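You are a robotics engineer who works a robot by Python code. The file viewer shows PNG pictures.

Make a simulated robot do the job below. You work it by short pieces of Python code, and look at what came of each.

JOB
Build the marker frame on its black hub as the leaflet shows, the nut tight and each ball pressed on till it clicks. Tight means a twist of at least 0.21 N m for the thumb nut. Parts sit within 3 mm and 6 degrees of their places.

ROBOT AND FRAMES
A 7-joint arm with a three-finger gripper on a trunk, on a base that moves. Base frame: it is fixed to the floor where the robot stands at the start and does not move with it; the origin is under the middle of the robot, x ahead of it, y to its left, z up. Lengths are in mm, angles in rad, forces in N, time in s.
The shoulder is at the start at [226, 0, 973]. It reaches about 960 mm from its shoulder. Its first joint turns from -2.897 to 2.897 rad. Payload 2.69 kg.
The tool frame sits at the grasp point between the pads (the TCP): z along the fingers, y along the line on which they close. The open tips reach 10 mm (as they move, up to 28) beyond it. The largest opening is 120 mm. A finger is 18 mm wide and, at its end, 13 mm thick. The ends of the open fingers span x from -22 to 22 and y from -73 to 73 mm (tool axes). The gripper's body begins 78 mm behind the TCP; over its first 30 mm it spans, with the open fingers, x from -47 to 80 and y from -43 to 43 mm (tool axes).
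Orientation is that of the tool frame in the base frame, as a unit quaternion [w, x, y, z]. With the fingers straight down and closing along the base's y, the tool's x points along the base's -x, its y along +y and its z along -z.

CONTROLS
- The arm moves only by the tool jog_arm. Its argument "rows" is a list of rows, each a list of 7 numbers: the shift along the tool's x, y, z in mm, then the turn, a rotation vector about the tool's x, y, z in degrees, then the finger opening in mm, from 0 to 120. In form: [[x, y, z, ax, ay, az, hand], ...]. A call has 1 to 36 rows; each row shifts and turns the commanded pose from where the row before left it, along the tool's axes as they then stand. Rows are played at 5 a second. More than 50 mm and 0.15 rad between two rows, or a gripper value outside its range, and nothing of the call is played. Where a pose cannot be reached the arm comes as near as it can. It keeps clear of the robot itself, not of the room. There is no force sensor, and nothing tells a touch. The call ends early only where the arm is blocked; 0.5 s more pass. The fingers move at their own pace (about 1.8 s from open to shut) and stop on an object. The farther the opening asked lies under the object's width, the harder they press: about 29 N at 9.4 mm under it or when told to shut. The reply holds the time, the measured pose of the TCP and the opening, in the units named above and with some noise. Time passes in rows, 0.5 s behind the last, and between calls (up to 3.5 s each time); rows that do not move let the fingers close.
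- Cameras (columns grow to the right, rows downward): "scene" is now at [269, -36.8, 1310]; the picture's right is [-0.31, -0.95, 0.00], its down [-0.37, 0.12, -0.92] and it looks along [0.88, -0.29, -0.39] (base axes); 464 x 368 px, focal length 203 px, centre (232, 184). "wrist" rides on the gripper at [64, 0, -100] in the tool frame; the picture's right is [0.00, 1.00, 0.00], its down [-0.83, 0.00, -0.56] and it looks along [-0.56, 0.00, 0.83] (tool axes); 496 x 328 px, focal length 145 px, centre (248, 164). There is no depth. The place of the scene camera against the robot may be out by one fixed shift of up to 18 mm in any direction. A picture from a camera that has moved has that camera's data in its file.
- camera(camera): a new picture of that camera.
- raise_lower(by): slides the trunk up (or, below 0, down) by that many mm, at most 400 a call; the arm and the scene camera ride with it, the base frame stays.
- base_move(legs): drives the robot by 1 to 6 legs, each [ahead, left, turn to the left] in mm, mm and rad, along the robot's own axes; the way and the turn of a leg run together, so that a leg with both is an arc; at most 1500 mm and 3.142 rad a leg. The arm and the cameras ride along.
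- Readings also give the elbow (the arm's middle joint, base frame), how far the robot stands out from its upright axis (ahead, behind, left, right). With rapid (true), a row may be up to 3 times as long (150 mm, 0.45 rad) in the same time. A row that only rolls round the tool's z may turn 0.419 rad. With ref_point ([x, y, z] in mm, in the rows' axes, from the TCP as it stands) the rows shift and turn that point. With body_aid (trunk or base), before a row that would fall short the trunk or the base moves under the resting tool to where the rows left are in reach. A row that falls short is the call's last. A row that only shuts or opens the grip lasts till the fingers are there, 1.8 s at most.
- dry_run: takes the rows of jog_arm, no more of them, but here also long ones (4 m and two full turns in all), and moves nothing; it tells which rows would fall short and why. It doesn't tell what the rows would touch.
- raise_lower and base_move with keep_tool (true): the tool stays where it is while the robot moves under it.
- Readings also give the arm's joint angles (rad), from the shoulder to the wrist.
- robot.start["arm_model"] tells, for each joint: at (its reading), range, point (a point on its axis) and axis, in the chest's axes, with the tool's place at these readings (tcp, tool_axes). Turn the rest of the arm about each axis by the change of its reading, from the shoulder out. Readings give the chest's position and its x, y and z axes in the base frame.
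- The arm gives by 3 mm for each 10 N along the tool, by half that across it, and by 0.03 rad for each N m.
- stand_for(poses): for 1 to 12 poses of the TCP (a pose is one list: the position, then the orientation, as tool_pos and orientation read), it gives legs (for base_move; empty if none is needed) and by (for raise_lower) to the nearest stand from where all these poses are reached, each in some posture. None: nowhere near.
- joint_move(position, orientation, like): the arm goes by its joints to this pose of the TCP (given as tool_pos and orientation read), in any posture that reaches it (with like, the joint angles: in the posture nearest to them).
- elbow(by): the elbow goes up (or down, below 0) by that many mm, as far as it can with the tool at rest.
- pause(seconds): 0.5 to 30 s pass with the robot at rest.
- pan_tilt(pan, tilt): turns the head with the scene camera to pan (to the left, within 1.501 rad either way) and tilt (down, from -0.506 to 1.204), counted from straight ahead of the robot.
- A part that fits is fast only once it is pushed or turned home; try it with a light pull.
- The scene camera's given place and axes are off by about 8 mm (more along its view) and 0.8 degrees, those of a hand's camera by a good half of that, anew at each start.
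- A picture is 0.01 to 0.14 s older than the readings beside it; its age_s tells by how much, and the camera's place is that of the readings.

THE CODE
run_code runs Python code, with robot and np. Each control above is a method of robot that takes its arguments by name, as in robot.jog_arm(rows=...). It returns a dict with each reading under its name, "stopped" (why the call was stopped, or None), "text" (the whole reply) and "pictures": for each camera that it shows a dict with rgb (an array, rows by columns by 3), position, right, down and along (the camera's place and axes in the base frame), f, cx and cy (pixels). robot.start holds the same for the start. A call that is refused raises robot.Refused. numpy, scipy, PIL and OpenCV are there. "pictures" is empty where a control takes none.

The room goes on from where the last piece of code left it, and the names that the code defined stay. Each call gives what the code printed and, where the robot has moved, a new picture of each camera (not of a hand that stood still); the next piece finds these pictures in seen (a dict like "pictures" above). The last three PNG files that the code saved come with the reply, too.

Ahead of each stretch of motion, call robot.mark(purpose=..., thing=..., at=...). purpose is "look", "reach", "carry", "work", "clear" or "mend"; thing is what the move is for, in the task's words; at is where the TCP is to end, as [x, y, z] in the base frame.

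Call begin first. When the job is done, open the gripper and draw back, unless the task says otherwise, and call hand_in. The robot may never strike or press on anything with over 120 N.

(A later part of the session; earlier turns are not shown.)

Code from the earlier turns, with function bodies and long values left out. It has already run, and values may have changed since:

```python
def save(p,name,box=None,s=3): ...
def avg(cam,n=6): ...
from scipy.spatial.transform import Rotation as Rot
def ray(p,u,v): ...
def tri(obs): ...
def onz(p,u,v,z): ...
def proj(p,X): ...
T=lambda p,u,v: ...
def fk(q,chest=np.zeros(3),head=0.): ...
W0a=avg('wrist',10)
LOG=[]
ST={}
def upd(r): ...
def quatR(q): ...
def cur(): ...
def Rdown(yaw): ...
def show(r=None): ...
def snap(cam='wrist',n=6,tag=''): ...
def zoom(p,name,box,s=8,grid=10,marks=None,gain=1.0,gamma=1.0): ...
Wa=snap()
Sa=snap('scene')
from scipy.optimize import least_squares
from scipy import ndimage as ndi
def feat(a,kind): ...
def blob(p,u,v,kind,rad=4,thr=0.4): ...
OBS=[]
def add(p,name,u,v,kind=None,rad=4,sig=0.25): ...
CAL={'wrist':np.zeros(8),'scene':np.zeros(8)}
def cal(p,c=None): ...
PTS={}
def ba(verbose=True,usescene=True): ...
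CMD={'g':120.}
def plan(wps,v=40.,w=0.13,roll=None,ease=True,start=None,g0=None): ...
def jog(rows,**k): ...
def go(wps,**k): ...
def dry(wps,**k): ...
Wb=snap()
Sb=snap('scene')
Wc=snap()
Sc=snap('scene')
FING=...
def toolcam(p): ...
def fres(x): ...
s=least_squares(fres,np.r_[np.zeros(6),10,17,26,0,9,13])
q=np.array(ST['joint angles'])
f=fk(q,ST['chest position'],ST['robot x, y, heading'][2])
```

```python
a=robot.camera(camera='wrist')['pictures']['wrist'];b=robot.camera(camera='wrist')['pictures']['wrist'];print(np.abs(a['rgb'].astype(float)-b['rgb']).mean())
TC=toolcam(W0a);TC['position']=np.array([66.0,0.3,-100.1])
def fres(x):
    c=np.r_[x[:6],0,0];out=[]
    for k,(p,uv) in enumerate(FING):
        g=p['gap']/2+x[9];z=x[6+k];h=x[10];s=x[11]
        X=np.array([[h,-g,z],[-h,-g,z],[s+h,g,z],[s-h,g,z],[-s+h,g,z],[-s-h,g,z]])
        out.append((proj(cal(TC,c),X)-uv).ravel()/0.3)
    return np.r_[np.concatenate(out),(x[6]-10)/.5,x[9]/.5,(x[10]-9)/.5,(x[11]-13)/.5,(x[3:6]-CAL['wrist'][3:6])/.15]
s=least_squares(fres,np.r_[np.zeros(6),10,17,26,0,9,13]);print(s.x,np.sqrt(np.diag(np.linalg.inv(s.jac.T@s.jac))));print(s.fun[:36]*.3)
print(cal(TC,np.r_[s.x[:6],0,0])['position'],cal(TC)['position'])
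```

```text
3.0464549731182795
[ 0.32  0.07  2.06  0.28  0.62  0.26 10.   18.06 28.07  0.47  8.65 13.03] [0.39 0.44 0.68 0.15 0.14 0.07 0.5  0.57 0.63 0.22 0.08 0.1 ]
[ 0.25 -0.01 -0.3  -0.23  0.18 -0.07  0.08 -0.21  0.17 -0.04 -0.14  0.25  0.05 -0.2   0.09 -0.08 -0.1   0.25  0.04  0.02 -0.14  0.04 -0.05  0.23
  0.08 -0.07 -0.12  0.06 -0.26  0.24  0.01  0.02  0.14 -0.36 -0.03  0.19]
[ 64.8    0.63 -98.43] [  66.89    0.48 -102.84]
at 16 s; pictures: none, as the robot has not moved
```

```python
FX=s.x.copy();FC=np.linalg.inv(s.jac[:-3].T@s.jac[:-3]+1e-6*np.eye(12))[:6,:6]
def fres2(x): return fres(x)[:-3]
s2=least_squares(lambda x:np.r_[fres2(x),x[3:6]/5],FX);FX=s2.x[:6];FL=np.linalg.cholesky(np.linalg.inv(np.linalg.inv(s2.jac.T@s2.jac)[:6,:6]+np.diag([.2,.2,.2,0,0,0])**2)).T
def ba(verbose=True,usescene=True,only=None):
    obs=[o for o in OBS if (usescene or LOG[o[0]]['cam']=='wrist') and (only is None or only(o))]
    names=sorted({o[1] for o in obs if sum(1 for b in obs if b[1]==o[1])>1});obs=[o for o in obs if o[1] in names]
    ids=sorted({o[0] for o in obs})
    X0=[tri([(cal(LOG[o[0]]),o[2],o[3]) for o in obs if o[1]==n])[0] for n in names]
    x0=np.r_[CAL['wrist'],CAL['scene'],np.zeros(6*len(ids)),np.ravel(X0)]
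    sd0=np.array([[.5,.5,.5,.1,.1,.1] if LOG[i]['cam']=='wrist' else [1,1,1,.15,.15,.15] for i in ids])
    grp={i:[j for j,o in enumerate(obs) if o[0]==i] for i in ids};ni=np.array([names.index(o[1]) for o in obs]);UV=np.array([o[2:4] for o in obs]);SG=np.array([o[4] for o in obs])[:,None]
    def res(x,full=True):
        cw,cs=x[:8],x[8:16];D=x[16:16+6*len(ids)].reshape(-1,6);X=x[16+6*len(ids):].reshape(-1,3);out=np.zeros_like(UV)
        for k,i in enumerate(ids):
            out[grp[i]]=proj(cal(LOG[i],(cw if LOG[i]['cam']=='wrist' else cs)+np.r_[D[k],0,0]),X[ni[grp[i]]])-UV[grp[i]]
        if not full: return out
        return np.r_[np.ravel(out/SG),cw/[3,3,3,.5,.5,.5,.1,1],cs/[10,10,10,.7,.7,.7,.1,1],np.ravel(D/sd0),FL@(cw[:6]-FX)]
    s=least_squares(res,x0,loss='soft_l1',f_scale=2);x=s.x
    C=np.linalg.pinv(s.jac.T@s.jac);sd=np.sqrt(np.diag(C))
    CAL['wrist']=x[:8];CAL['scene']=x[8:16];X=x[16+6*len(ids):].reshape(-1,3);SX=sd[16+6*len(ids):].reshape(-1,3)
    for n,a in zip(names,X): PTS[n]=a
    if verbose:
        print('wrist',x[:7],'+-',sd[:7]);print('scene',x[8:15],'+-',sd[8:15])
        for n,a,b in zip(names,X,SX): print(' ',n,a,b)
        e=res(x,False)
        for k,i in enumerate(ids): print('  pic',i,LOG[i]['cam'],'rms %.2f'%np.sqrt(np.mean([e[j]@e[j] for j in grp[i]])),x[16+6*k:22+6*k])
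add(Wc,'s_nr',64.8,180,'bright',3.5,0.4)
add(Wc,'stud',36.8,169.3,sig=.8);add(Wb,'stud',240.4,116.4,sig=.5);add(Wa,'stud',200.5,137.8,sig=.5);add(Sa,'stud',229.3,198.4,sig=.6)
ba()
hub=np.mean([PTS[n] for n in('s_nl','s_nr','s_fl','s_fr')],0);print('hub',hub)
c=cal(Wc);z=PTS['rh'][2]
print('width',np.linalg.norm(onz(c,235.9,72.6,z)-onz(c,260.4,72.6,z)),'hole',np.linalg.norm(onz(c,243.7,72.6,z)-onz(c,252.5,72.6,z)))
print('stud dia',np.linalg.norm(onz(cal(Wb),236.7,114,PTS['stud'][2])-onz(cal(Wb),244.3,114,PTS['stud'][2])))
def zat(p,u,v,X):
    o,d=ray(cal(p),u,v);t=((np.array(X[:2])-o[:2])@d[:2])/(d[:2]@d[:2]);return o+d*t
top=onz(c,82.5,110.3,hub[2]-1);print('plate corner',top,'bottom',zat(Wc,93,107.6,top))
print('stud base',zat(Wc,72.5,152.6,hub))
for u,v,u2,v2 in[(62,138,0,0)]: 
    print('block top',tri([(c,62,138),(cal(Wb),271.5,114)]))
```

```text
wrist [ 0.65  0.32  1.59  0.37  0.48  0.27 -0.01] +- [0.41 0.48 0.71 0.14 0.12 0.07 0.1 ]
scene [-5.16 13.83 16.11  0.06 -0.02 -0.27  0.01] +- [1.81 2.4  1.79 0.22 0.16 0.15 0.1 ]
  bh [1035.49  351.25  880.53] [5.86 2.16 4.88]
  green [1048.11  240.12  875.45] [2.81 0.97 2.15]
  pink [907.7 362.1 882.7] [2.34 1.35 2.38]
  rh [1034.23  166.37  877.06] [0.64 0.63 1.55]
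  s_fl [827.38 154.46 866.75] [0.63 0.53 0.95]
  s_fr [817.75  63.56 866.02] [0.61 0.58 1.03]
  s_nl [735.86 163.91 866.11] [0.63 0.53 1.02]
  s_nr [726.83  73.16 866.04] [0.63 0.57 1.07]
  stud [777.42 114.2  905.17] [0.7  0.63 1.11]
  white [1106.68  342.87  882.75] [4.49 1.63 3.08]
  yellow [1005.     -5.59  873.48] [0.7  0.82 1.23]
  pic 0 wrist rms 0.14 [-0.12  0.01  0.03  0.01 -0.01 -0.05]
  pic 1 scene rms 0.19 [ 0.14 -0.09  0.44 -0.    0.06 -0.01]
  pic 2 wrist rms 0.22 [-0.43  0.17 -0.08 -0.05 -0.17 -0.03]
  pic 3 scene rms 0.50 [ 0.01  0.88 -0.95 -0.15 -0.   -0.01]
  pic 4 scene rms 0.35 [-0.2  -0.63  0.58  0.16 -0.06  0.01]
  pic 6 wrist rms 0.16 [ 0.24 -0.24 -0.67  0.07  0.06  0.02]
  pic 8 wrist rms 0.28 [ 0.18 -0.05  0.47  0.02  0.1  -0.02]
hub [776.96 113.77 866.23]
width 23.696750658712883 hole 8.511465785663539
stud dia 8.643684393301443
plate corner [835.6  162.26 865.23] bottom [835.6  162.25 851.35]
stud base [776.76 114.67 864.92]
block top (array([807.43, 139.22, 883.31]), [0.4, 0.4])
at 16 s; pictures: none, as the robot has not moved
```

```python
h=onz(cal(Wc),248.26,72.76,875);y=onz(cal(Wc),248.13,197.58,875);d=(h-y)/np.linalg.norm(h-y);yaw=np.degrees(np.arctan2(d[1],d[0]));print(h,y,yaw)
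G=h-80*d;G[2]=889
robot.mark(purpose="reach", thing="red bar", at=G.tolist())
rows=plan([(G+[0,0,20],yaw,46),(G,yaw,44)],v=22)
r=jog(rows)
print(r['pictures'].keys())
for k,p in r['pictures'].items():
    if k=='wrist': p=dict(p);p['tcp'],p['R']=cur();print(toolcam(p)['position'])
Wd=snap();print(toolcam(Wd)['position'],G)
zoom(Wd,'a.png',(160,0,340,260),4)
```

```text
[1033.87  166.58  875.  ] [1004.69   -4.6   875.  ] 80.3244877473534
t 16.9 tcp [1020.9   87.7  889.6] yaw 79.86 z-axis [    7.    -5. -1000.] gap 43.7 q [0.45, 1.773, -1.62, 1.066, 1.768, -1.623, 2.262] elbow [694.1, -56.9, 1097.2] base [147.1, 122.8, -0.097] chest z 1028.1 
dict_keys([])
[  64.99   -2.51 -100.36] [1020.43   87.72  889.  ]
at 17 s; pictures: scene, wrist, a.png
```

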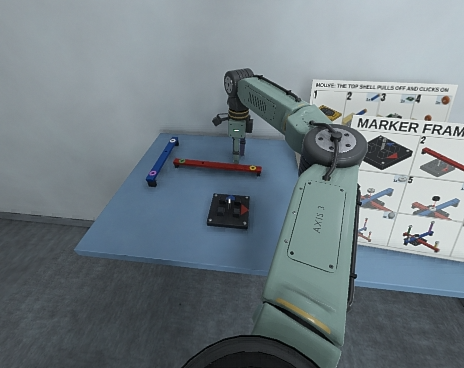

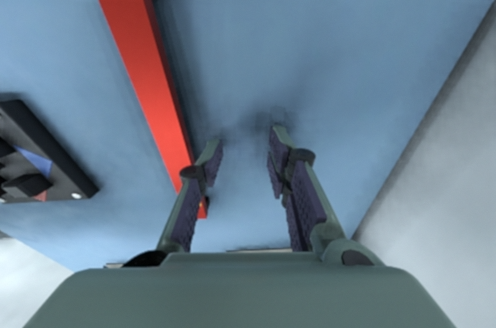

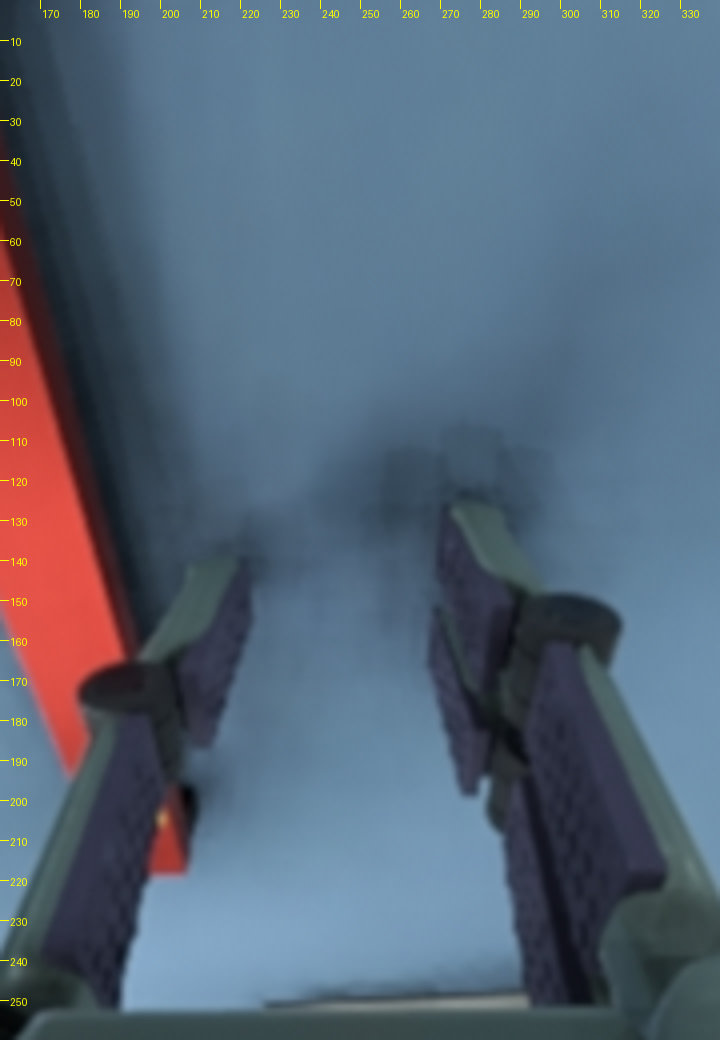

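```python
Sd=snap('scene')
zoom(Sd,'a.png',(135,115,285,240),8,marks=[proj(cal(Sd),PTS[n]) for n in PTS])
zoom(Wd,'b.png',(0,0,260,240),5,grid=20)
print(r['text']);print(rows)
```

```text
time: 16.9
tool_pos: [1020.9, 87.7, 889.6]
orientation: [0.004, 0.767, 0.642, 0.001]
finger_gap: 43.7
joint angles: [0.45, 1.773, -1.62, 1.066, 1.768, -1.623, 2.262]
elbow: [694.1, -56.9, 1097.2]
joints allow a turn about the tool's z of: [0.698, -5.236]
trunk travel left (down, up): [-603.0, 10.0]
robot x, y, heading: [147.1, 122.8, -0.097]
stands out: [923.0, 306.0, 306.0, 306.0]
chest position: [272.0, 104.2, 1028.1]
chest axes: [[0.9951, -0.0987, 0.0], [0.0987, 0.9951, 0.0], [0.0, 0.0, 1.0]]
head pan, tilt: [0.101, 0.75]
[[-6.341, 0.275, 6.941, -0.048, 0.057, -0.03, 49.137], [-9.469, 0.411, 14.767, -0.096, 0.113, -0.061, 47.411], [-2.814, 0.128, 15.705, -0.078, 0.093, -0.05, 45.691], [0.0, 0.0, 11.808, 0.0, 0.0, 0.0, 44.507], [0.0, 0.0, 5.245, 0.0, 0.0, 0.0, 44.0]]
at 17 s; pictures: a.png, b.png
```

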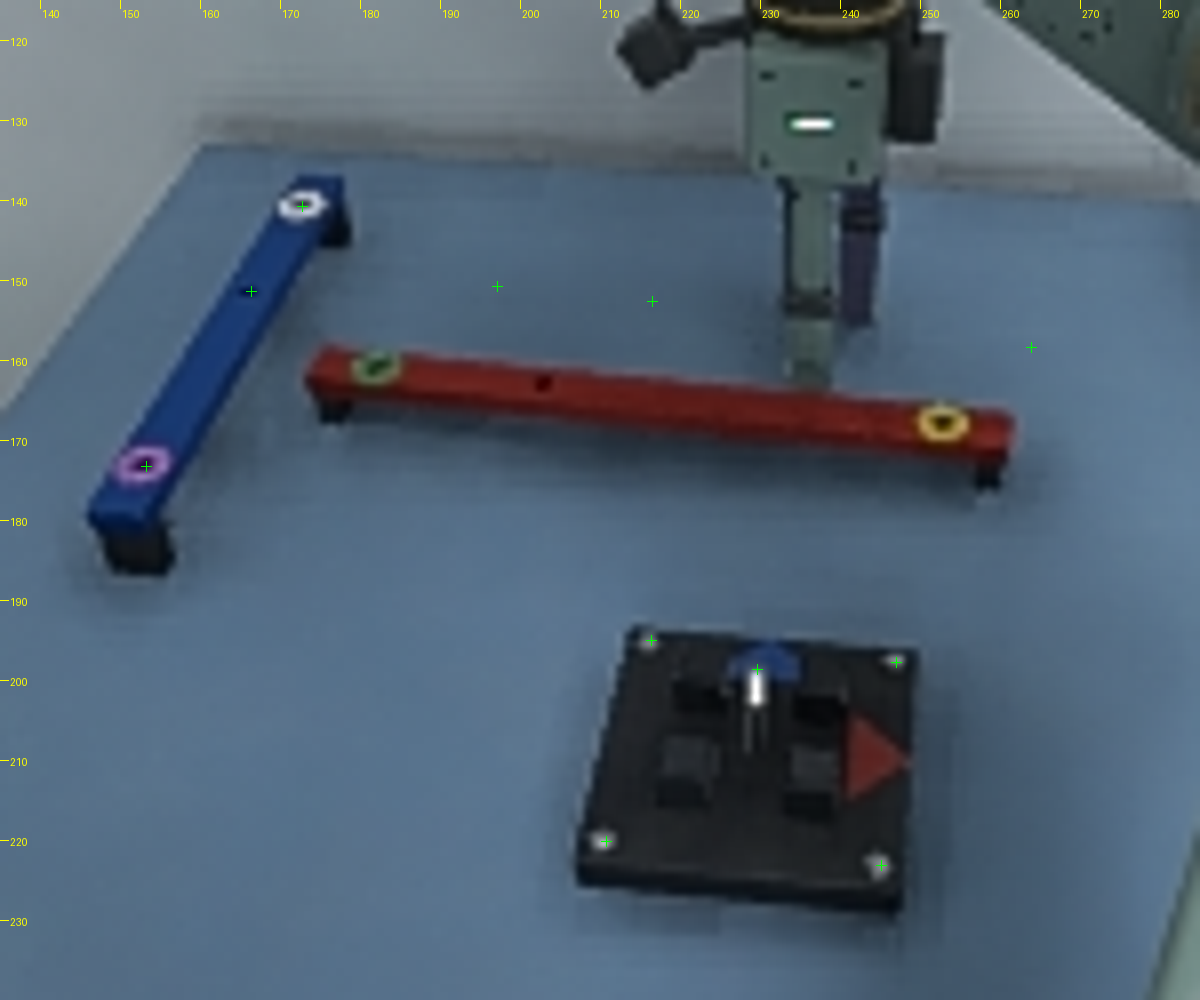

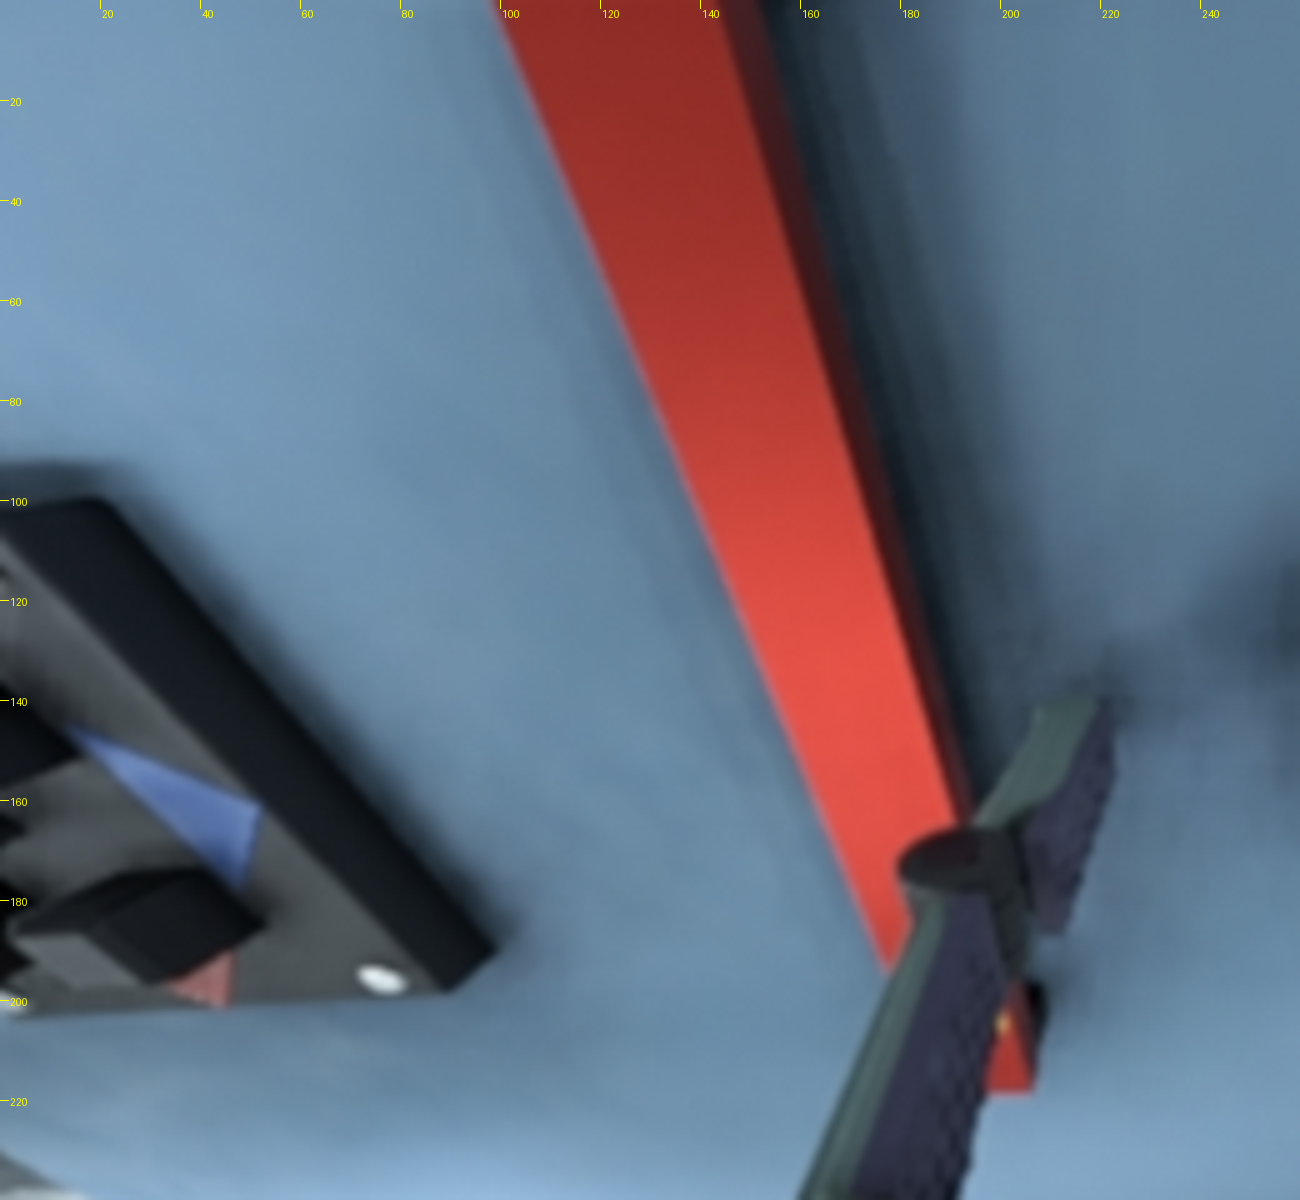

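```python
def H(p,R): M=np.eye(4);M[:3,:3]=R;M[:3,3]=p;return M
C_=H(Wa['tcp'],Wa['R'])
for m,t in [(Wa,H([795,105,975],Rdown(135))),(Wb,H([1023,105,945],Rdown(79.8))),(Wc,H(G,Rdown(yaw)))]:
    C_=C_@np.linalg.inv(H(m['tcp'],m['R']))@t
CMD['p'],CMD['R']=C_[:3,3].copy(),C_[:3,:3].copy();print(CMD['p'],CMD['R'][:,2]*1000)
TB=np.stack([TC['right'],TC['down'],TC['along']],1);U_,_,V_=np.linalg.svd(TB);TB=U_@V_
def tcp_of(p):
    B=np.stack([p['right'],p['down'],p['along']],1);U,_,V=np.linalg.svd(B);R=U@V@TB.T
    return np.array(p['position'])-R@TC['position'],R
def snap(cam='wrist',n=6,tag=''):
    p=avg(cam,n);p['tcp'],p['R']=tcp_of(p) if cam=='wrist' else cur();p['gap']=ST['finger_gap'];p['cam']=cam;p['tag']=tag;p['base']=list(ST['robot x, y, heading'])
    p['cmd']=(CMD['p'].copy(),CMD['R'].copy())
    LOG.append(p);p['id']=len(LOG)-1
    if cam=='wrist': print('pic',p['id'],'tcp',p['tcp'],'err vs cmd',p['tcp']-CMD['p'],'rot err mrad',Rot.from_matrix(p['R']@CMD['R'].T).as_rotvec()*1000)
    return p
def jog(rows,**k):
    for i in range(0,len(rows),36):
        r=upd(robot.jog_arm(rows=rows[i:i+36],**k));CMD['g']=rows[min(i+36,len(rows))-1][6]
        for w in rows[i:i+36]:
            CMD['p']=CMD['p']+CMD['R']@np.array(w[:3]);CMD['R']=CMD['R']@Rot.from_rotvec(np.radians(w[3:6])).as_matrix()
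        if r.get('stopped'):
            print(r['text']);CMD['p'],CMD['R']=cur();break
    show(r);return r
def mk(wps,**k):
    rows=plan(wps,start=(CMD['p'],CMD['R']),**k)
    # the opening is asked in whole steps of 4 mm or more
    last=CMD['g'];ends=[w[2] for w in wps if w[2] is not None]
    for j,r_ in enumerate(rows):
        g=r_[6];fin=rows[-1][6]
        if abs(g-last)<4 or (0<abs(g-fin)<4): g=fin if (abs(g-fin)<4 and g!=last) or j==len(rows)-1 else last
        r_[6]=g;last=g
    return rows
def go(wps,**k): return jog(mk(wps,**k))
def dry(wps,**k):
    rows=mk(wps,**k);print(len(rows),robot.dry_run(rows=rows[:36])['text'])
def yawof(d): return float(np.degrees(np.arctan2(d[1],d[0])))
cs=cal(Sd)
g_=onz(cs,*blob(Sd,181.8,160.8,'green',4.5),875);y_=onz(cs,*blob(Sd,252.8,167.8,'yellow',5),875);h_=onz(cs,*blob(Sd,202.8,162.8,'dr',1.8),875)
print(g_,y_,h_,yawof(g_-y_))
cw=cal(Wd);e1=(onz(cw,98,0,875)+onz(cw,143.5,0,875))/2;e2=(onz(cw,197,218.5,875)+onz(cw,206.5,218.5,875))/2;print(e1,e2,yawof(e1-e2))
```

```text
[1020.53   88.06  889.37] [   4.93   -0.61 -999.99]
[986.39 285.04 875.  ] [946.48  38.56 875.  ] [974.8  210.32 875.  ] 80.80089463153091
[969.39 192.66 875.  ] [948.15   7.34 875.  ] 83.46275722872102
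at 17 s; pictures: none, as the robot has not moved
```

```python
yaw=80.6;d=Rdown(yaw)[:,0];G=np.array([973,210,0])-80*d;G[2]=889
robot.mark(purpose="mend", thing="red bar", at=G.tolist())
go([([1018,89,922],None,44),([(1020+G[0])/2,(88+G[1])/2,932],None,44),(G+[0,0,32],yaw,44)],v=25)
We=snap();zoom(We,'a.png',(160,0,340,260),4)
```

```text
t 18.6 tcp [959.6 130.1 920.9] yaw 80.59 z-axis [    2.     4. -1000.] gap 43.7 q [0.541, 1.836, -1.55, 1.361, 1.829, -1.641, 2.47] elbow [670.3, -82.1, 1121.0] base [147.1, 122.8, -0.097] chest z 1025.9 
pic 12 tcp [958.02 130.72 920.93] err vs cmd [-1.91 -0.36 -0.07] rot err mrad [ 3.59 -3.21 -1.89]
at 19 s; pictures: scene, wrist, a.png
```

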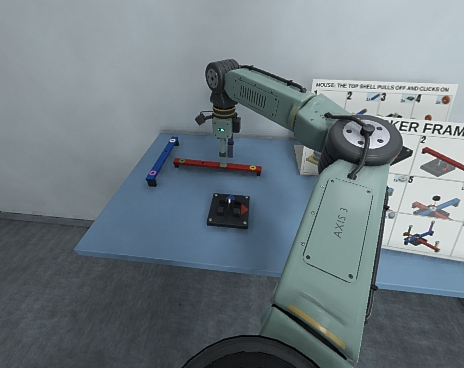

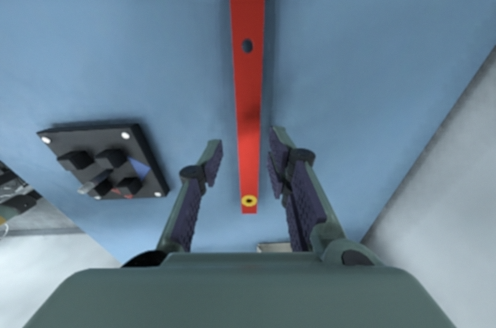

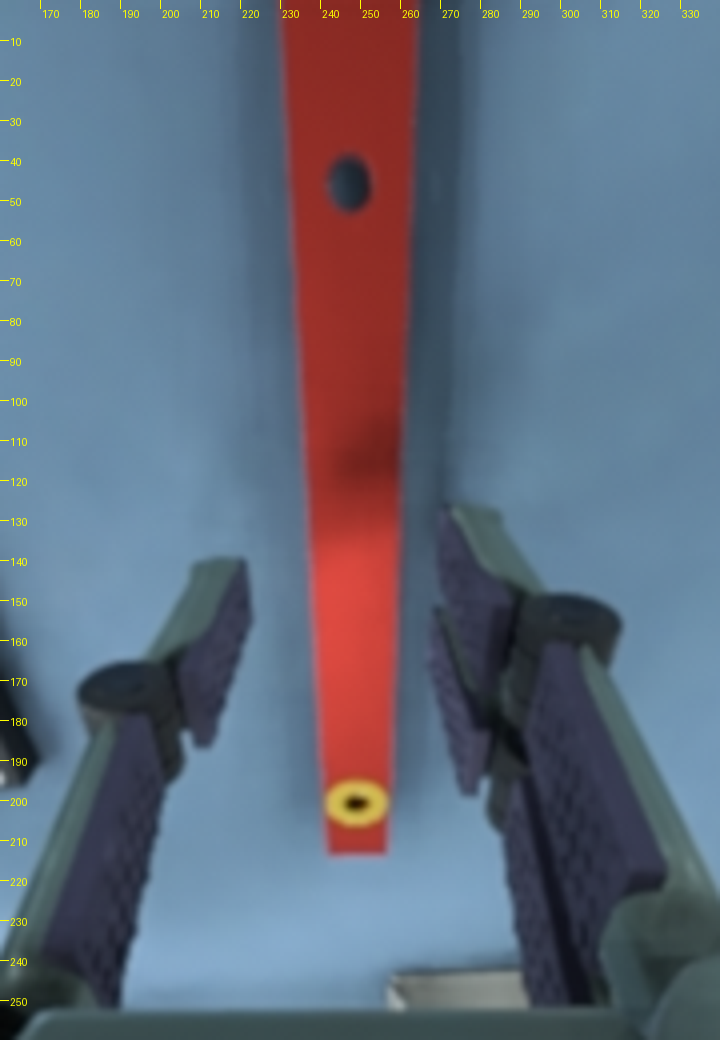

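```python
for n,u,v,k,rad in [('s_nl',46,140,'bright',5),('s_fl',125,135.5,'bright',5),('s_fr',157.5,194,'bright',3.5),('s_nr',97,197,'bright',3)]:
    print(n,add(We,n,u,v,k,rad),proj(cal(We),PTS[n]))
c=cal(We);h=onz(c,247.3,45.8,875);y=onz(c,249,200.6,875);yaw=yawof(h-y);d=Rdown(yaw)[:,0];G=h-80*d;G[2]=889;print(h,y,yaw,G)
robot.mark(purpose="reach", thing="red bar", at=G.tolist())
jog(mk([(G+[0,0,12],yaw,44),(G,yaw,44)],v=15))
Wf=snap()
if abs(Wf['rgb'][100,248,0]-Wf['rgb'][100,248,2])>50:
    jog([[0,0,0,0,0,0,0]])
    Wg=snap();zoom(Wg,'a.png',(160,0,340,260),4)
```

```text
s_nl (np.float64(45.69), np.float64(140.33)) [ 46.98 140.15]
s_fl (np.float64(125.37), np.float64(135.67)) [126.3 135.7]
s_fr (np.float64(157.8), np.float64(194.38)) [158.76 194.38]
s_nr (np.float64(97.61), np.float64(197.86)) [ 97.71 197.29]
[972.8  209.28 875.  ] [947.26  37.88 875.  ] 81.52478699887153 [961.01 130.15 889.  ]
t 19.7 tcp [960.1 130.2 889.2] yaw 81.72 z-axis [   -3.     3. -1000.] gap 43.7 q [0.546, 1.803, -1.59, 1.384, 1.805, -1.592, 2.456] elbow [671.7, -88.4, 1106.8] base [147.1, 122.8, -0.097] chest z 1025.8 
pic 13 tcp [958.43 129.36 889.07] err vs cmd [-2.58 -0.79  0.07] rot err mrad [ 3.25 -1.68  2.82]
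t 20.7 tcp [960.1 130.1 889.4] yaw 81.56 z-axis [    2.     4. -1000.] gap 23.9 q [0.546, 1.801, -1.59, 1.384, 1.805, -1.592, 2.456] elbow [671.0, -85.6, 1106.4] base [147.1, 122.8, -0.097] chest z 1025.8 
pic 14 tcp [958.56 129.27 889.26] err vs cmd [-2.44 -0.88  0.27] rot err mrad [ 3.24 -2.41  2.23]
at 21 s; pictures: scene, wrist, a.png
```

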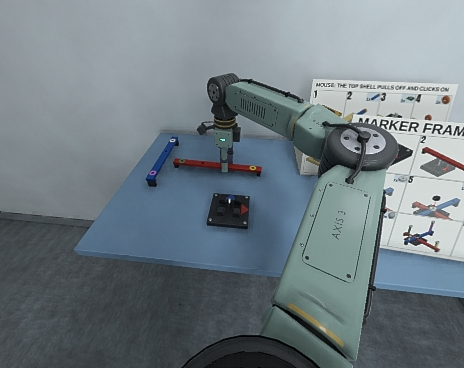

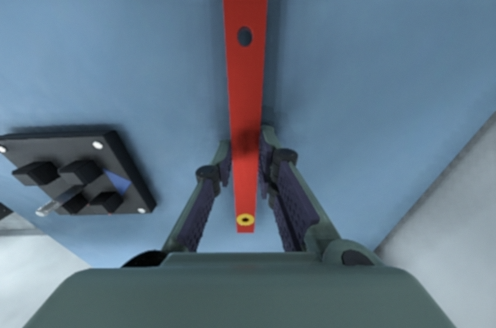

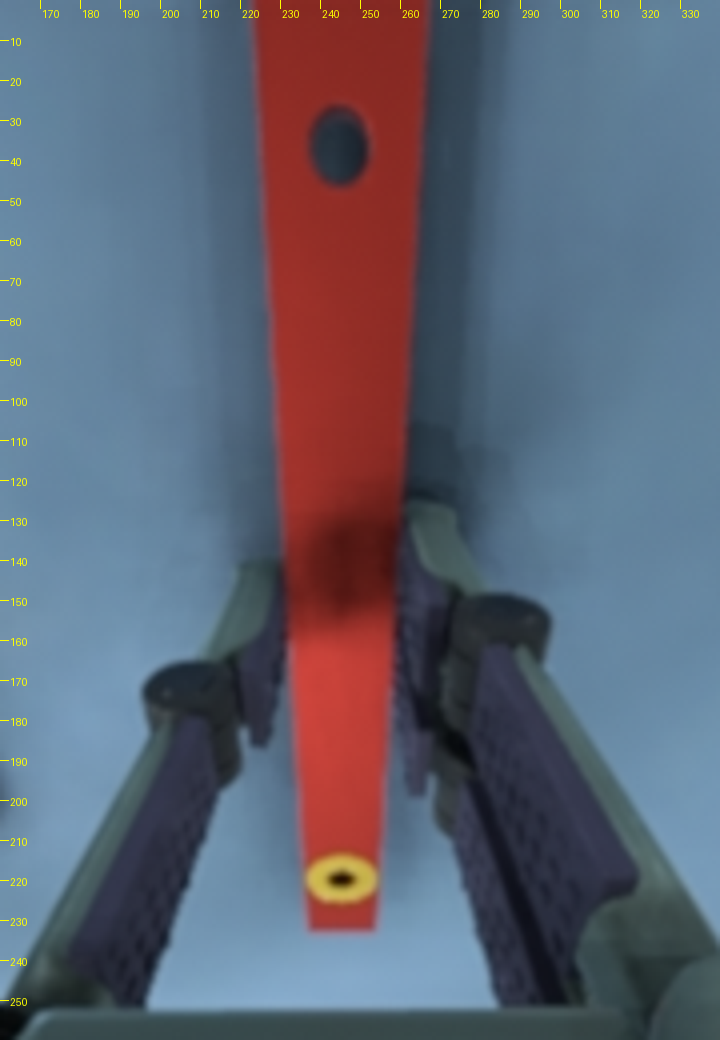

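```python
for n,u,v,k,rad in [('s_fl',97.5,145,'bright',6),('s_fr',141.5,210.5,'bright',4.5)]:
    print(n,add(Wg,n,u,v,k,rad),proj(cal(Wg),PTS[n]))
def edge_fit(p,model,x0,F,sign=0,L=3.,iters=4,prior=None,out=None,minamp=6):
    """model(x)->(N,2) px points, (N,2) px normals; F feature image; sign: sign of dF along normal"""
    x=np.array(x0,float);ts=np.arange(-L,L+.01,.2)
    for it in range(iters):
        P,Nn=model(x);S=P[:,None,:]+ts[None,:,None]*Nn[:,None,:]
        V=ndi.map_coordinates(F,[S[...,1]-.5,S[...,0]-.5],order=3,mode='nearest');D=np.gradient(V,.2,axis=1);D=np.abs(D) if sign==0 else D*sign
        k=D.argmax(1);amp=D.max(1);W=np.clip(D-0.6*amp[:,None],0,None)*(np.abs(ts[None]-ts[k][:,None])<1.6);t=(W*ts).sum(1)/np.maximum(W.sum(1),1e-9)
        ok=(amp>minamp)&(k>0)&(k<len(ts)-1)&(P[:,0]>1)&(P[:,0]<F.shape[1]-1)&(P[:,1]>1)&(P[:,1]<F.shape[0]-1);E=P+t[:,None]*Nn
        f=lambda x:np.r_[((model(x)[0]-E)*Nn).sum(1)[ok],prior(x) if prior else []]
        s=least_squares(f,x,loss='soft_l1',f_scale=.3);x=s.x
    if out is not None: out[:]=list(E[ok])
    return x,float(np.sqrt(np.mean(s.fun[:ok.sum()]**2))),int(ok.sum())
def circ(cam,C,r,R=np.eye(3),a0=0,a1=360,n=36):
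    a=np.radians(np.linspace(a0,a1,n,endpoint=False));D=np.cos(a)[:,None]*R[:,0]+np.sin(a)[:,None]*R[:,1];Tn=-np.sin(a)[:,None]*R[:,0]+np.cos(a)[:,None]*R[:,1]
    P=proj(cam,C+r*D);t=proj(cam,C+r*D+.01*Tn)-P;N=np.stack([t[:,1],-t[:,0]],1);N/=np.linalg.norm(N,axis=1)[:,None]
    N*=np.sign(((P-proj(cam,C))*N).sum(1))[:,None];return P,N
def seg(cam,A,B,outv,n=12):
    A=np.array(A,float);B=np.array(B,float);X=A+(B-A)*np.linspace(0,1,n)[:,None];P=proj(cam,X);t=proj(cam,X+.001*(B-A))-P;N=np.stack([t[:,1],-t[:,0]],1);N/=np.linalg.norm(N,axis=1)[:,None]
    N*=np.sign(((proj(cam,X+.01*np.array(outv))-P)*N).sum(1))[:,None];return P,N
def cat(*a): return np.concatenate([b[0] for b in a]),np.concatenate([b[1] for b in a])
def barfit(p,x0,color='r',far=150):
    cam=cal(TC);a=p['rgb'];F=(a[...,0]-a[...,2]) if color=='r' else -(a[...,0]+a[...,1])/2+a[...,2]*.6
    def m(x):
        R=Rot.from_euler('zy',[x[3],x[4]],degrees=True).as_matrix();C=x[:3];ex,ey=R[:,0],R[:,1]
        return cat(*[seg(cam,C+ex*s0+ey*12*sg,C+ex*s1+ey*12*sg,ey*sg,14) for sg in(1,-1) for s0,s1 in((12,-45),(-115,-far))],circ(cam,C,x[5],R,100,260,20),circ(cam,C,x[5],R,-80,80,20))
    e=[];r=edge_fit(p,m,x0,F,0,out=e,minamp=4);return r,e
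r,e=barfit(Wg,[80,0,14,0,0,4.5]);print(r)
zoom(Wg,'a.png',(200,0,300,240),5,marks=e)
ca=cal(Wa);cb=cal(Wb)
print('leaflet bottom-left',tri([(ca,101,107),(cb,116,170),(cal(Sb),326,238)]))
print('leaflet rear foot',tri([(ca,129,167),(cb,192,220),(cal(Sb),317,189)]))
print('leaflet top-left',tri([(cal(Sc),352.7,115.3),(cal(Sd),352.7,115.3),(cal(W0a),8,328)]), zat(Sc,352.7,115.3,[765,-125]))
```

```text
s_fl (np.float64(97.59), np.float64(145.38)) [ 99.61 144.74]
s_fr (np.float64(141.59), np.float64(210.68)) [143.12 210.14]
(array([80.61,  0.02, 14.37,  0.08,  0.15,  4.43]), 0.166983576153165, 96)
leaflet bottom-left (array([ 690.88, -130.05,  855.04]), [0.2, 0.1, 0.1])
leaflet rear foot (array([ 874.9 , -164.64,  849.96]), [0.5, 0.6, 1.2])
leaflet top-left (array([ 738.62,  -97.68, 1152.83]), [3.1, 2.9, 6.0]) [ 770.99 -115.21 1141.43]
at 21 s; pictures: a.png
```

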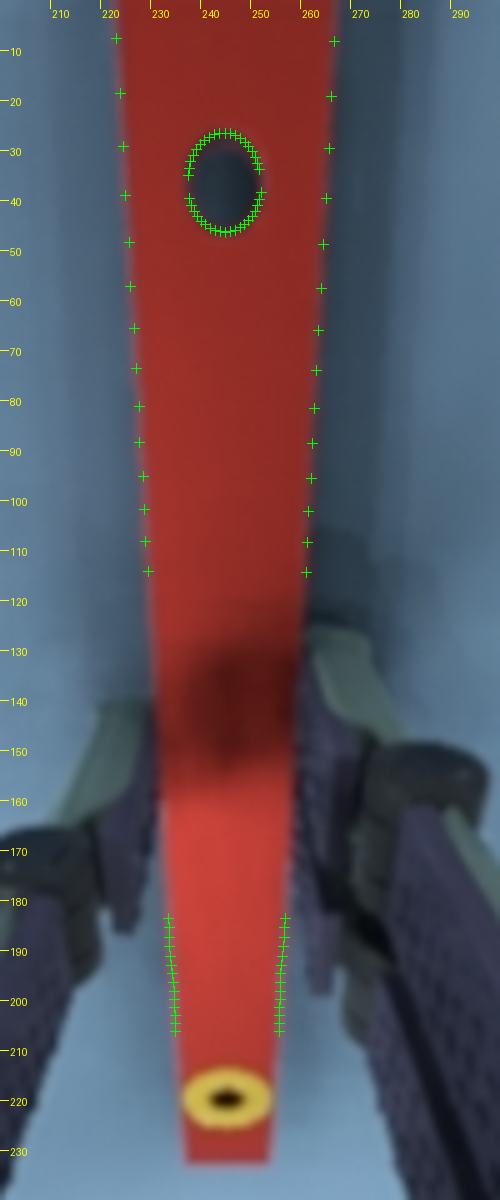

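```python
HY=84.1;d=Rdown(HY)[:,0];ST0=np.array([777.2,114.0,0])
P=ST0-80.6*d;P[2]=936
robot.mark(purpose="carry", thing="red bar", at=[P[0],P[1],889])
go([(CMD['p']+[-4,-2,35],None,0),([900,98,955],82.5,0),(P+[12,5,14],HY,0),(P,HY,0)],v=32)
Wh=snap();zoom(Wh,'a.png',(130,0,370,160),6,gamma=.7)
```

```text
t 23.3 tcp [769.5  32.9 936.5] yaw 84.09 z-axis [    0.     0. -1000.] gap 23.9 q [1.152, 1.873, -1.34, 2.072, 1.946, -1.618, 2.541] elbow [511.2, -216.9, 1140.5] base [147.1, 122.8, -0.097] chest z 1027.3 
pic 15 tcp [767.08  33.79 936.94] err vs cmd [-1.84 -0.03  0.94] rot err mrad [ 0.81 -1.47 -4.39]
at 23 s; pictures: scene, wrist, a.png
```

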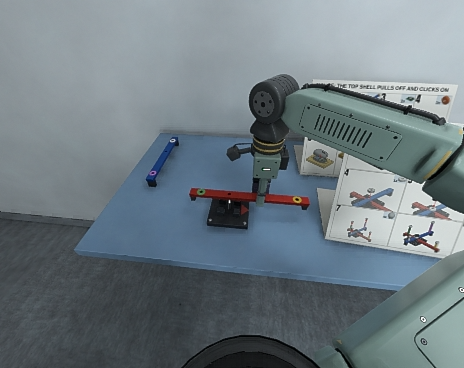

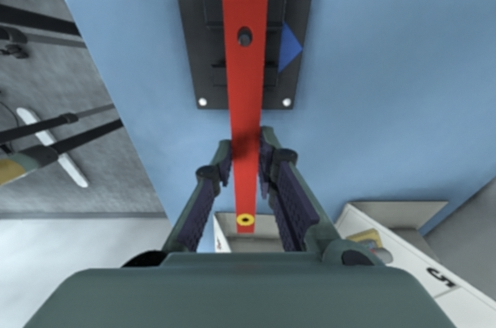

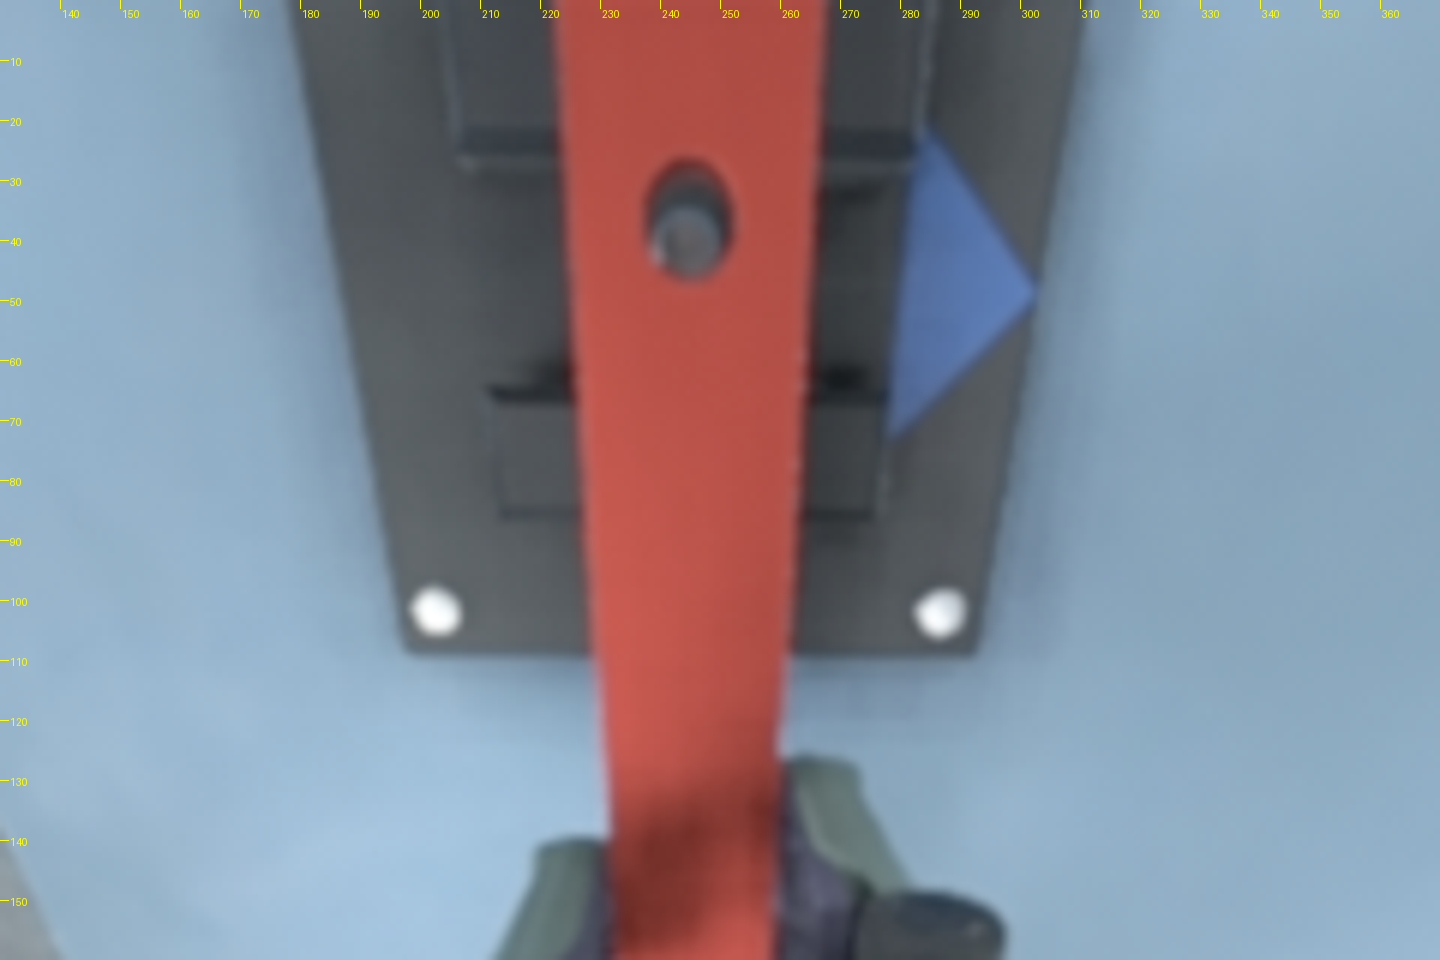

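```python
cT=cal(TC)
print('bar',barfit(Wh,[80.6,0,14.4,0,0,4.5])[0])
sn=onz(cT,*blob(Wh,202.6,101.7,'bright',6),71);sf=onz(cT,*blob(Wh,286.7,102,'bright',6),71);print(sn,sf,np.linalg.norm(sn-sf))
F=Wh['rgb'][...,2]
def hubm(x,cam=cT):
    R=Rot.from_euler('z',x[3],degrees=True).as_matrix();C=x[:3];ex,ey=R[:,0],R[:,1];h=x[4]
    return cat(seg(cam,C+ey*h-ex*48,C+ey*h-ex*5,ey),seg(cam,C+ey*h+ex*8,C+ey*h+ex*28,ey,6),seg(cam,C-ey*h-ex*48,C-ey*h+ex*28,-ey,18),seg(cam,C-ex*h+ey*22,C-ex*h+ey*50,-ex),seg(cam,C-ex*h-ey*22,C-ex*h-ey*50,-ex))
print('hub',edge_fit(Wh,hubm,[80.6,0,72,0,54],F,1,prior=lambda x:[(x[2]-72)/.2]))
print('stud top',onz(cT,244.8,40.5,32))
zoom(Wh,'a.png',(230,20,260,52),30,grid=5,gamma=.6,marks=list(circ(cT,np.array([80.6,0,32]),3.9)[0])+list(circ(cT,np.array([80.6,0,24.4]),4.45)[0]))
```

```text
bar (array([80.22, -0.04, 12.11,  0.04,  2.45,  4.33]), 0.1717833637736343, 96)
[ 33.85 -47.16  71.  ] [34.01 44.99 71.  ] 92.15080520814091
hub (array([80.17, -0.53, 72.  , -0.08, 54.18]), 0.07655282592108888, 60)
stud top [81.12 -0.33 32.  ]
at 23 s; pictures: a.png
```

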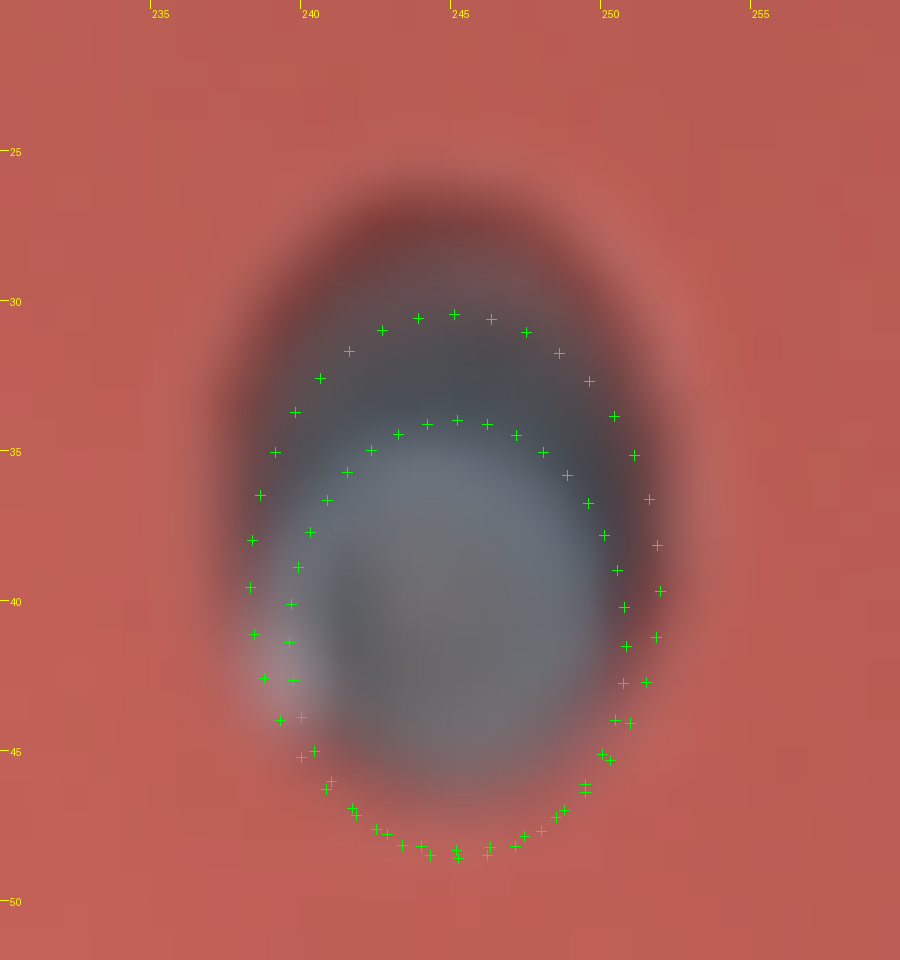

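```python
def rel(dx=0,dy=0,dz=0): return CMD['p']+CMD['R']@np.array([dx,dy,dz],float)
jog([[-0.1,-0.4,3,0,0,0,0],[0,0,3,0,0,0,0],[0,0,3,0,0,0,0],[0,0,4,0,0,0,0],[0,0,4,0,0,0,0]])
Wi=snap();zoom(Wi,'a.png',(170,0,330,240),5,gamma=.7);print(blob(Wi,245.3,219.7,'yellow',11),blob(Wh,245.3,219.7,'yellow',11))
```

```text
t 24.7 tcp [769.1  34.4 919.5] yaw 84.09 z-axis [    0.     0. -1000.] gap 23.9 q [1.152, 1.85, -1.372, 2.089, 1.911, -1.597, 2.546] elbow [512.0, -219.1, 1136.1] base [147.1, 122.8, -0.097] chest z 1027.3 
pic 16 tcp [766.93  31.71 920.22] err vs cmd [-1.58 -2.06  1.22] rot err mrad [ 1.06 -1.82 -2.62]
(np.float64(245.46213054187194), np.float64(219.61990868677162)) (np.float64(245.42482694495465), np.float64(219.62691230679172))
at 25 s; pictures: scene, wrist, a.png
```

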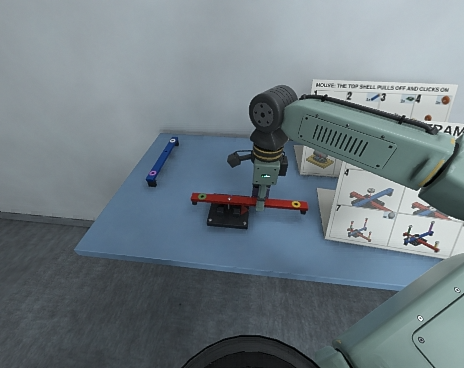

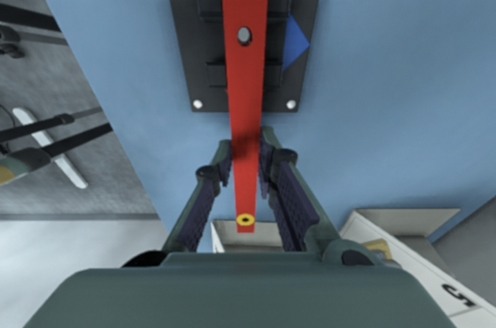

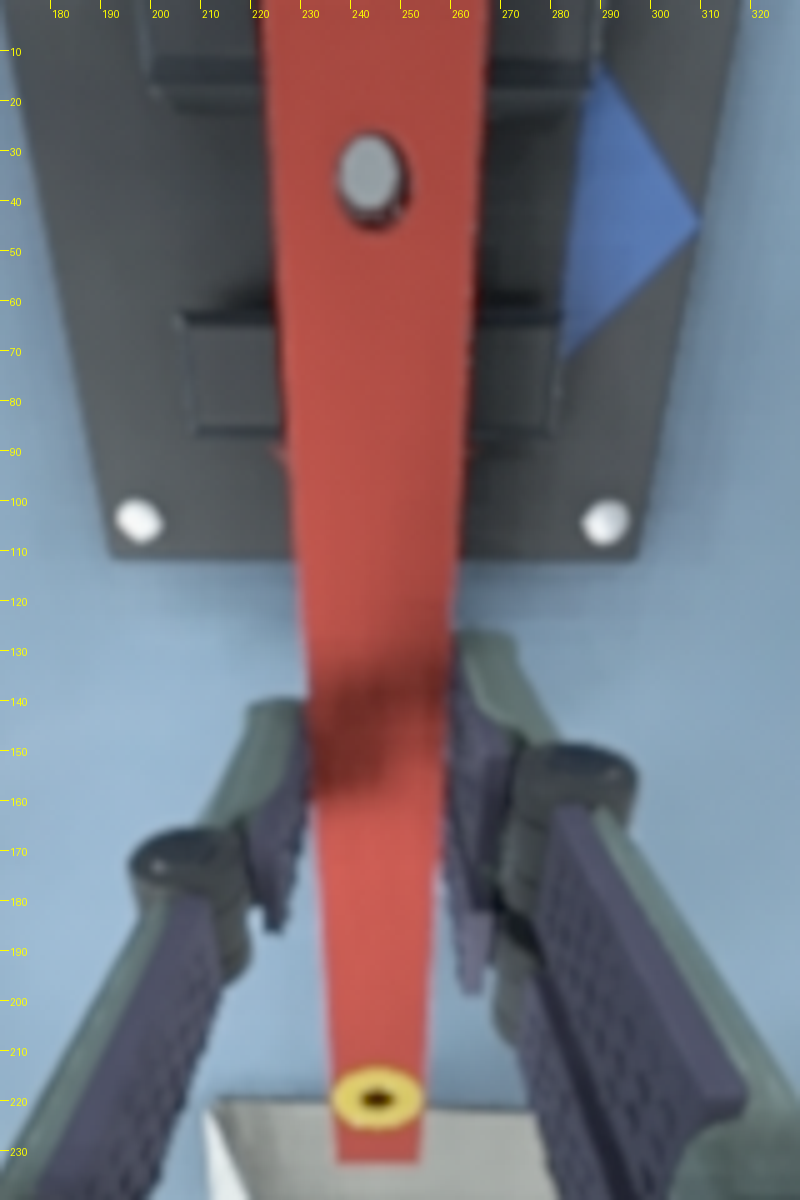

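```python
dz=CMD['p'][2]-888.6
jog([[-0.2,-0.3,5,0,0,0,0],[0,0,7,0,0,0,0],[0,0,7,0,0,0,0],[0,0,6,0,0,0,0],[0,0,dz-27,0,0,0,0],[0,0,2,0,0,0,0]])
Wj=snap();zoom(Wj,'a.png',(130,0,370,240),4,gamma=.7);print(blob(Wj,245.3,219.7,'yellow',11))
print('hub',edge_fit(Wj,hubm,[80.2,0,24.5,0,54.1],Wj['rgb'][...,2],1,prior=lambda x:[(x[4]-54.1)/.02]))
```

```text
t 26.1 tcp [769.1  33.6 890.4] yaw 84.00 z-axis [    1.    -7. -1000.] gap 23.9 q [1.145, 1.815, -1.431, 2.119, 1.847, -1.564, 2.566] elbow [513.6, -225.4, 1121.2] base [147.1, 122.8, -0.097] chest z 1027.3 
pic 17 tcp [766.82  33.04 890.14] err vs cmd [-1.37 -0.56  1.54] rot err mrad [-5.6  -3.48 -2.22]
(np.float64(245.62904311682226), np.float64(218.932068319527))
hub (array([81.09, -0.52, 24.05, -0.19, 54.1 ]), 0.13003865065983738, 54)
at 26 s; pictures: scene, wrist, a.png
```

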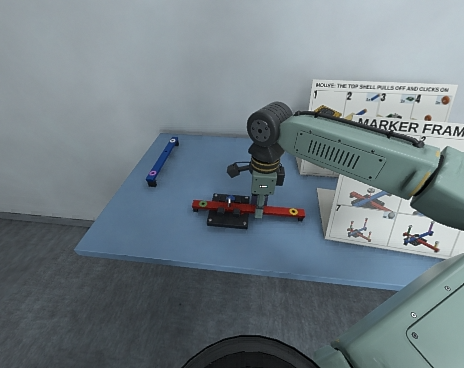

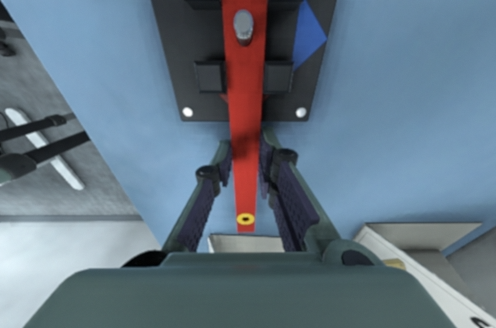

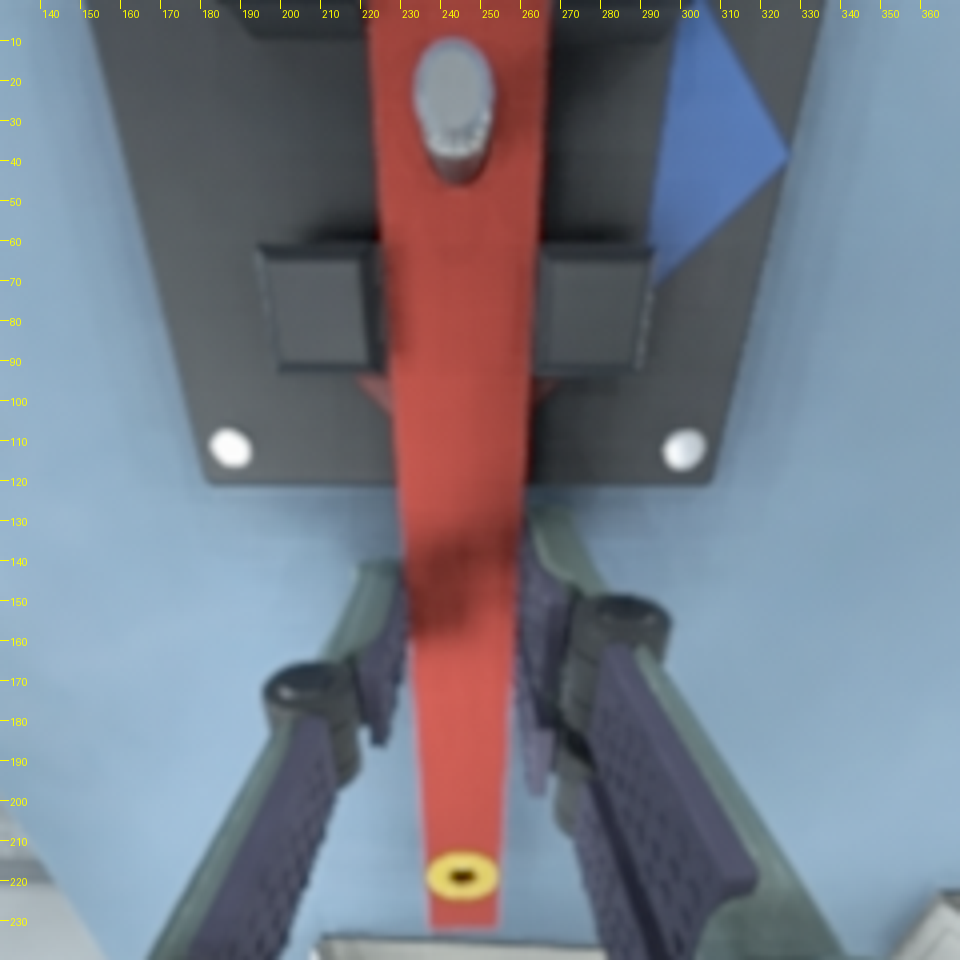

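```python
robot.mark(purpose="clear", thing="red bar", at=(CMD['p']+[0,0,35]).tolist())
jog([[0,0,0,0,0,0,44],[0,0,-12,0,0,0,44],[0,0,-25,0,0,0,44]])
d=PTS['white']-PTS['pink'];yawb=yawof(d);d=Rdown(yawb)[:,0];G=PTS['bh']-78*d;G[2]=898;print(G,yawb)
robot.mark(purpose="reach", thing="blue bar", at=G.tolist())
p0=CMD['p'];p1=G+[0,0,40]
wps=[(p0+(p1-p0)*a+[0,0,h],HY+(360+yawb-HY)*a,44) for a,h in((.25,35),(.5,45),(.75,30),(1,0))]
rows=mk(wps,w=0.146);print(len(rows),robot.dry_run(rows=rows[:36])['text'])
```

```text
t 27.8 tcp [768.6  34.4 927.3] yaw 84.00 z-axis [    3.     3. -1000.] gap 44.6 q [1.154, 1.862, -1.356, 2.084, 1.93, -1.604, 2.545] elbow [511.1, -221.9, 1136.3] base [147.1, 122.8, -0.097] chest z 1026.0 
[957.85 358.75 898.  ] -5.521175405326265
34 every row is in reach
at 28 s; pictures: scene, wrist
```

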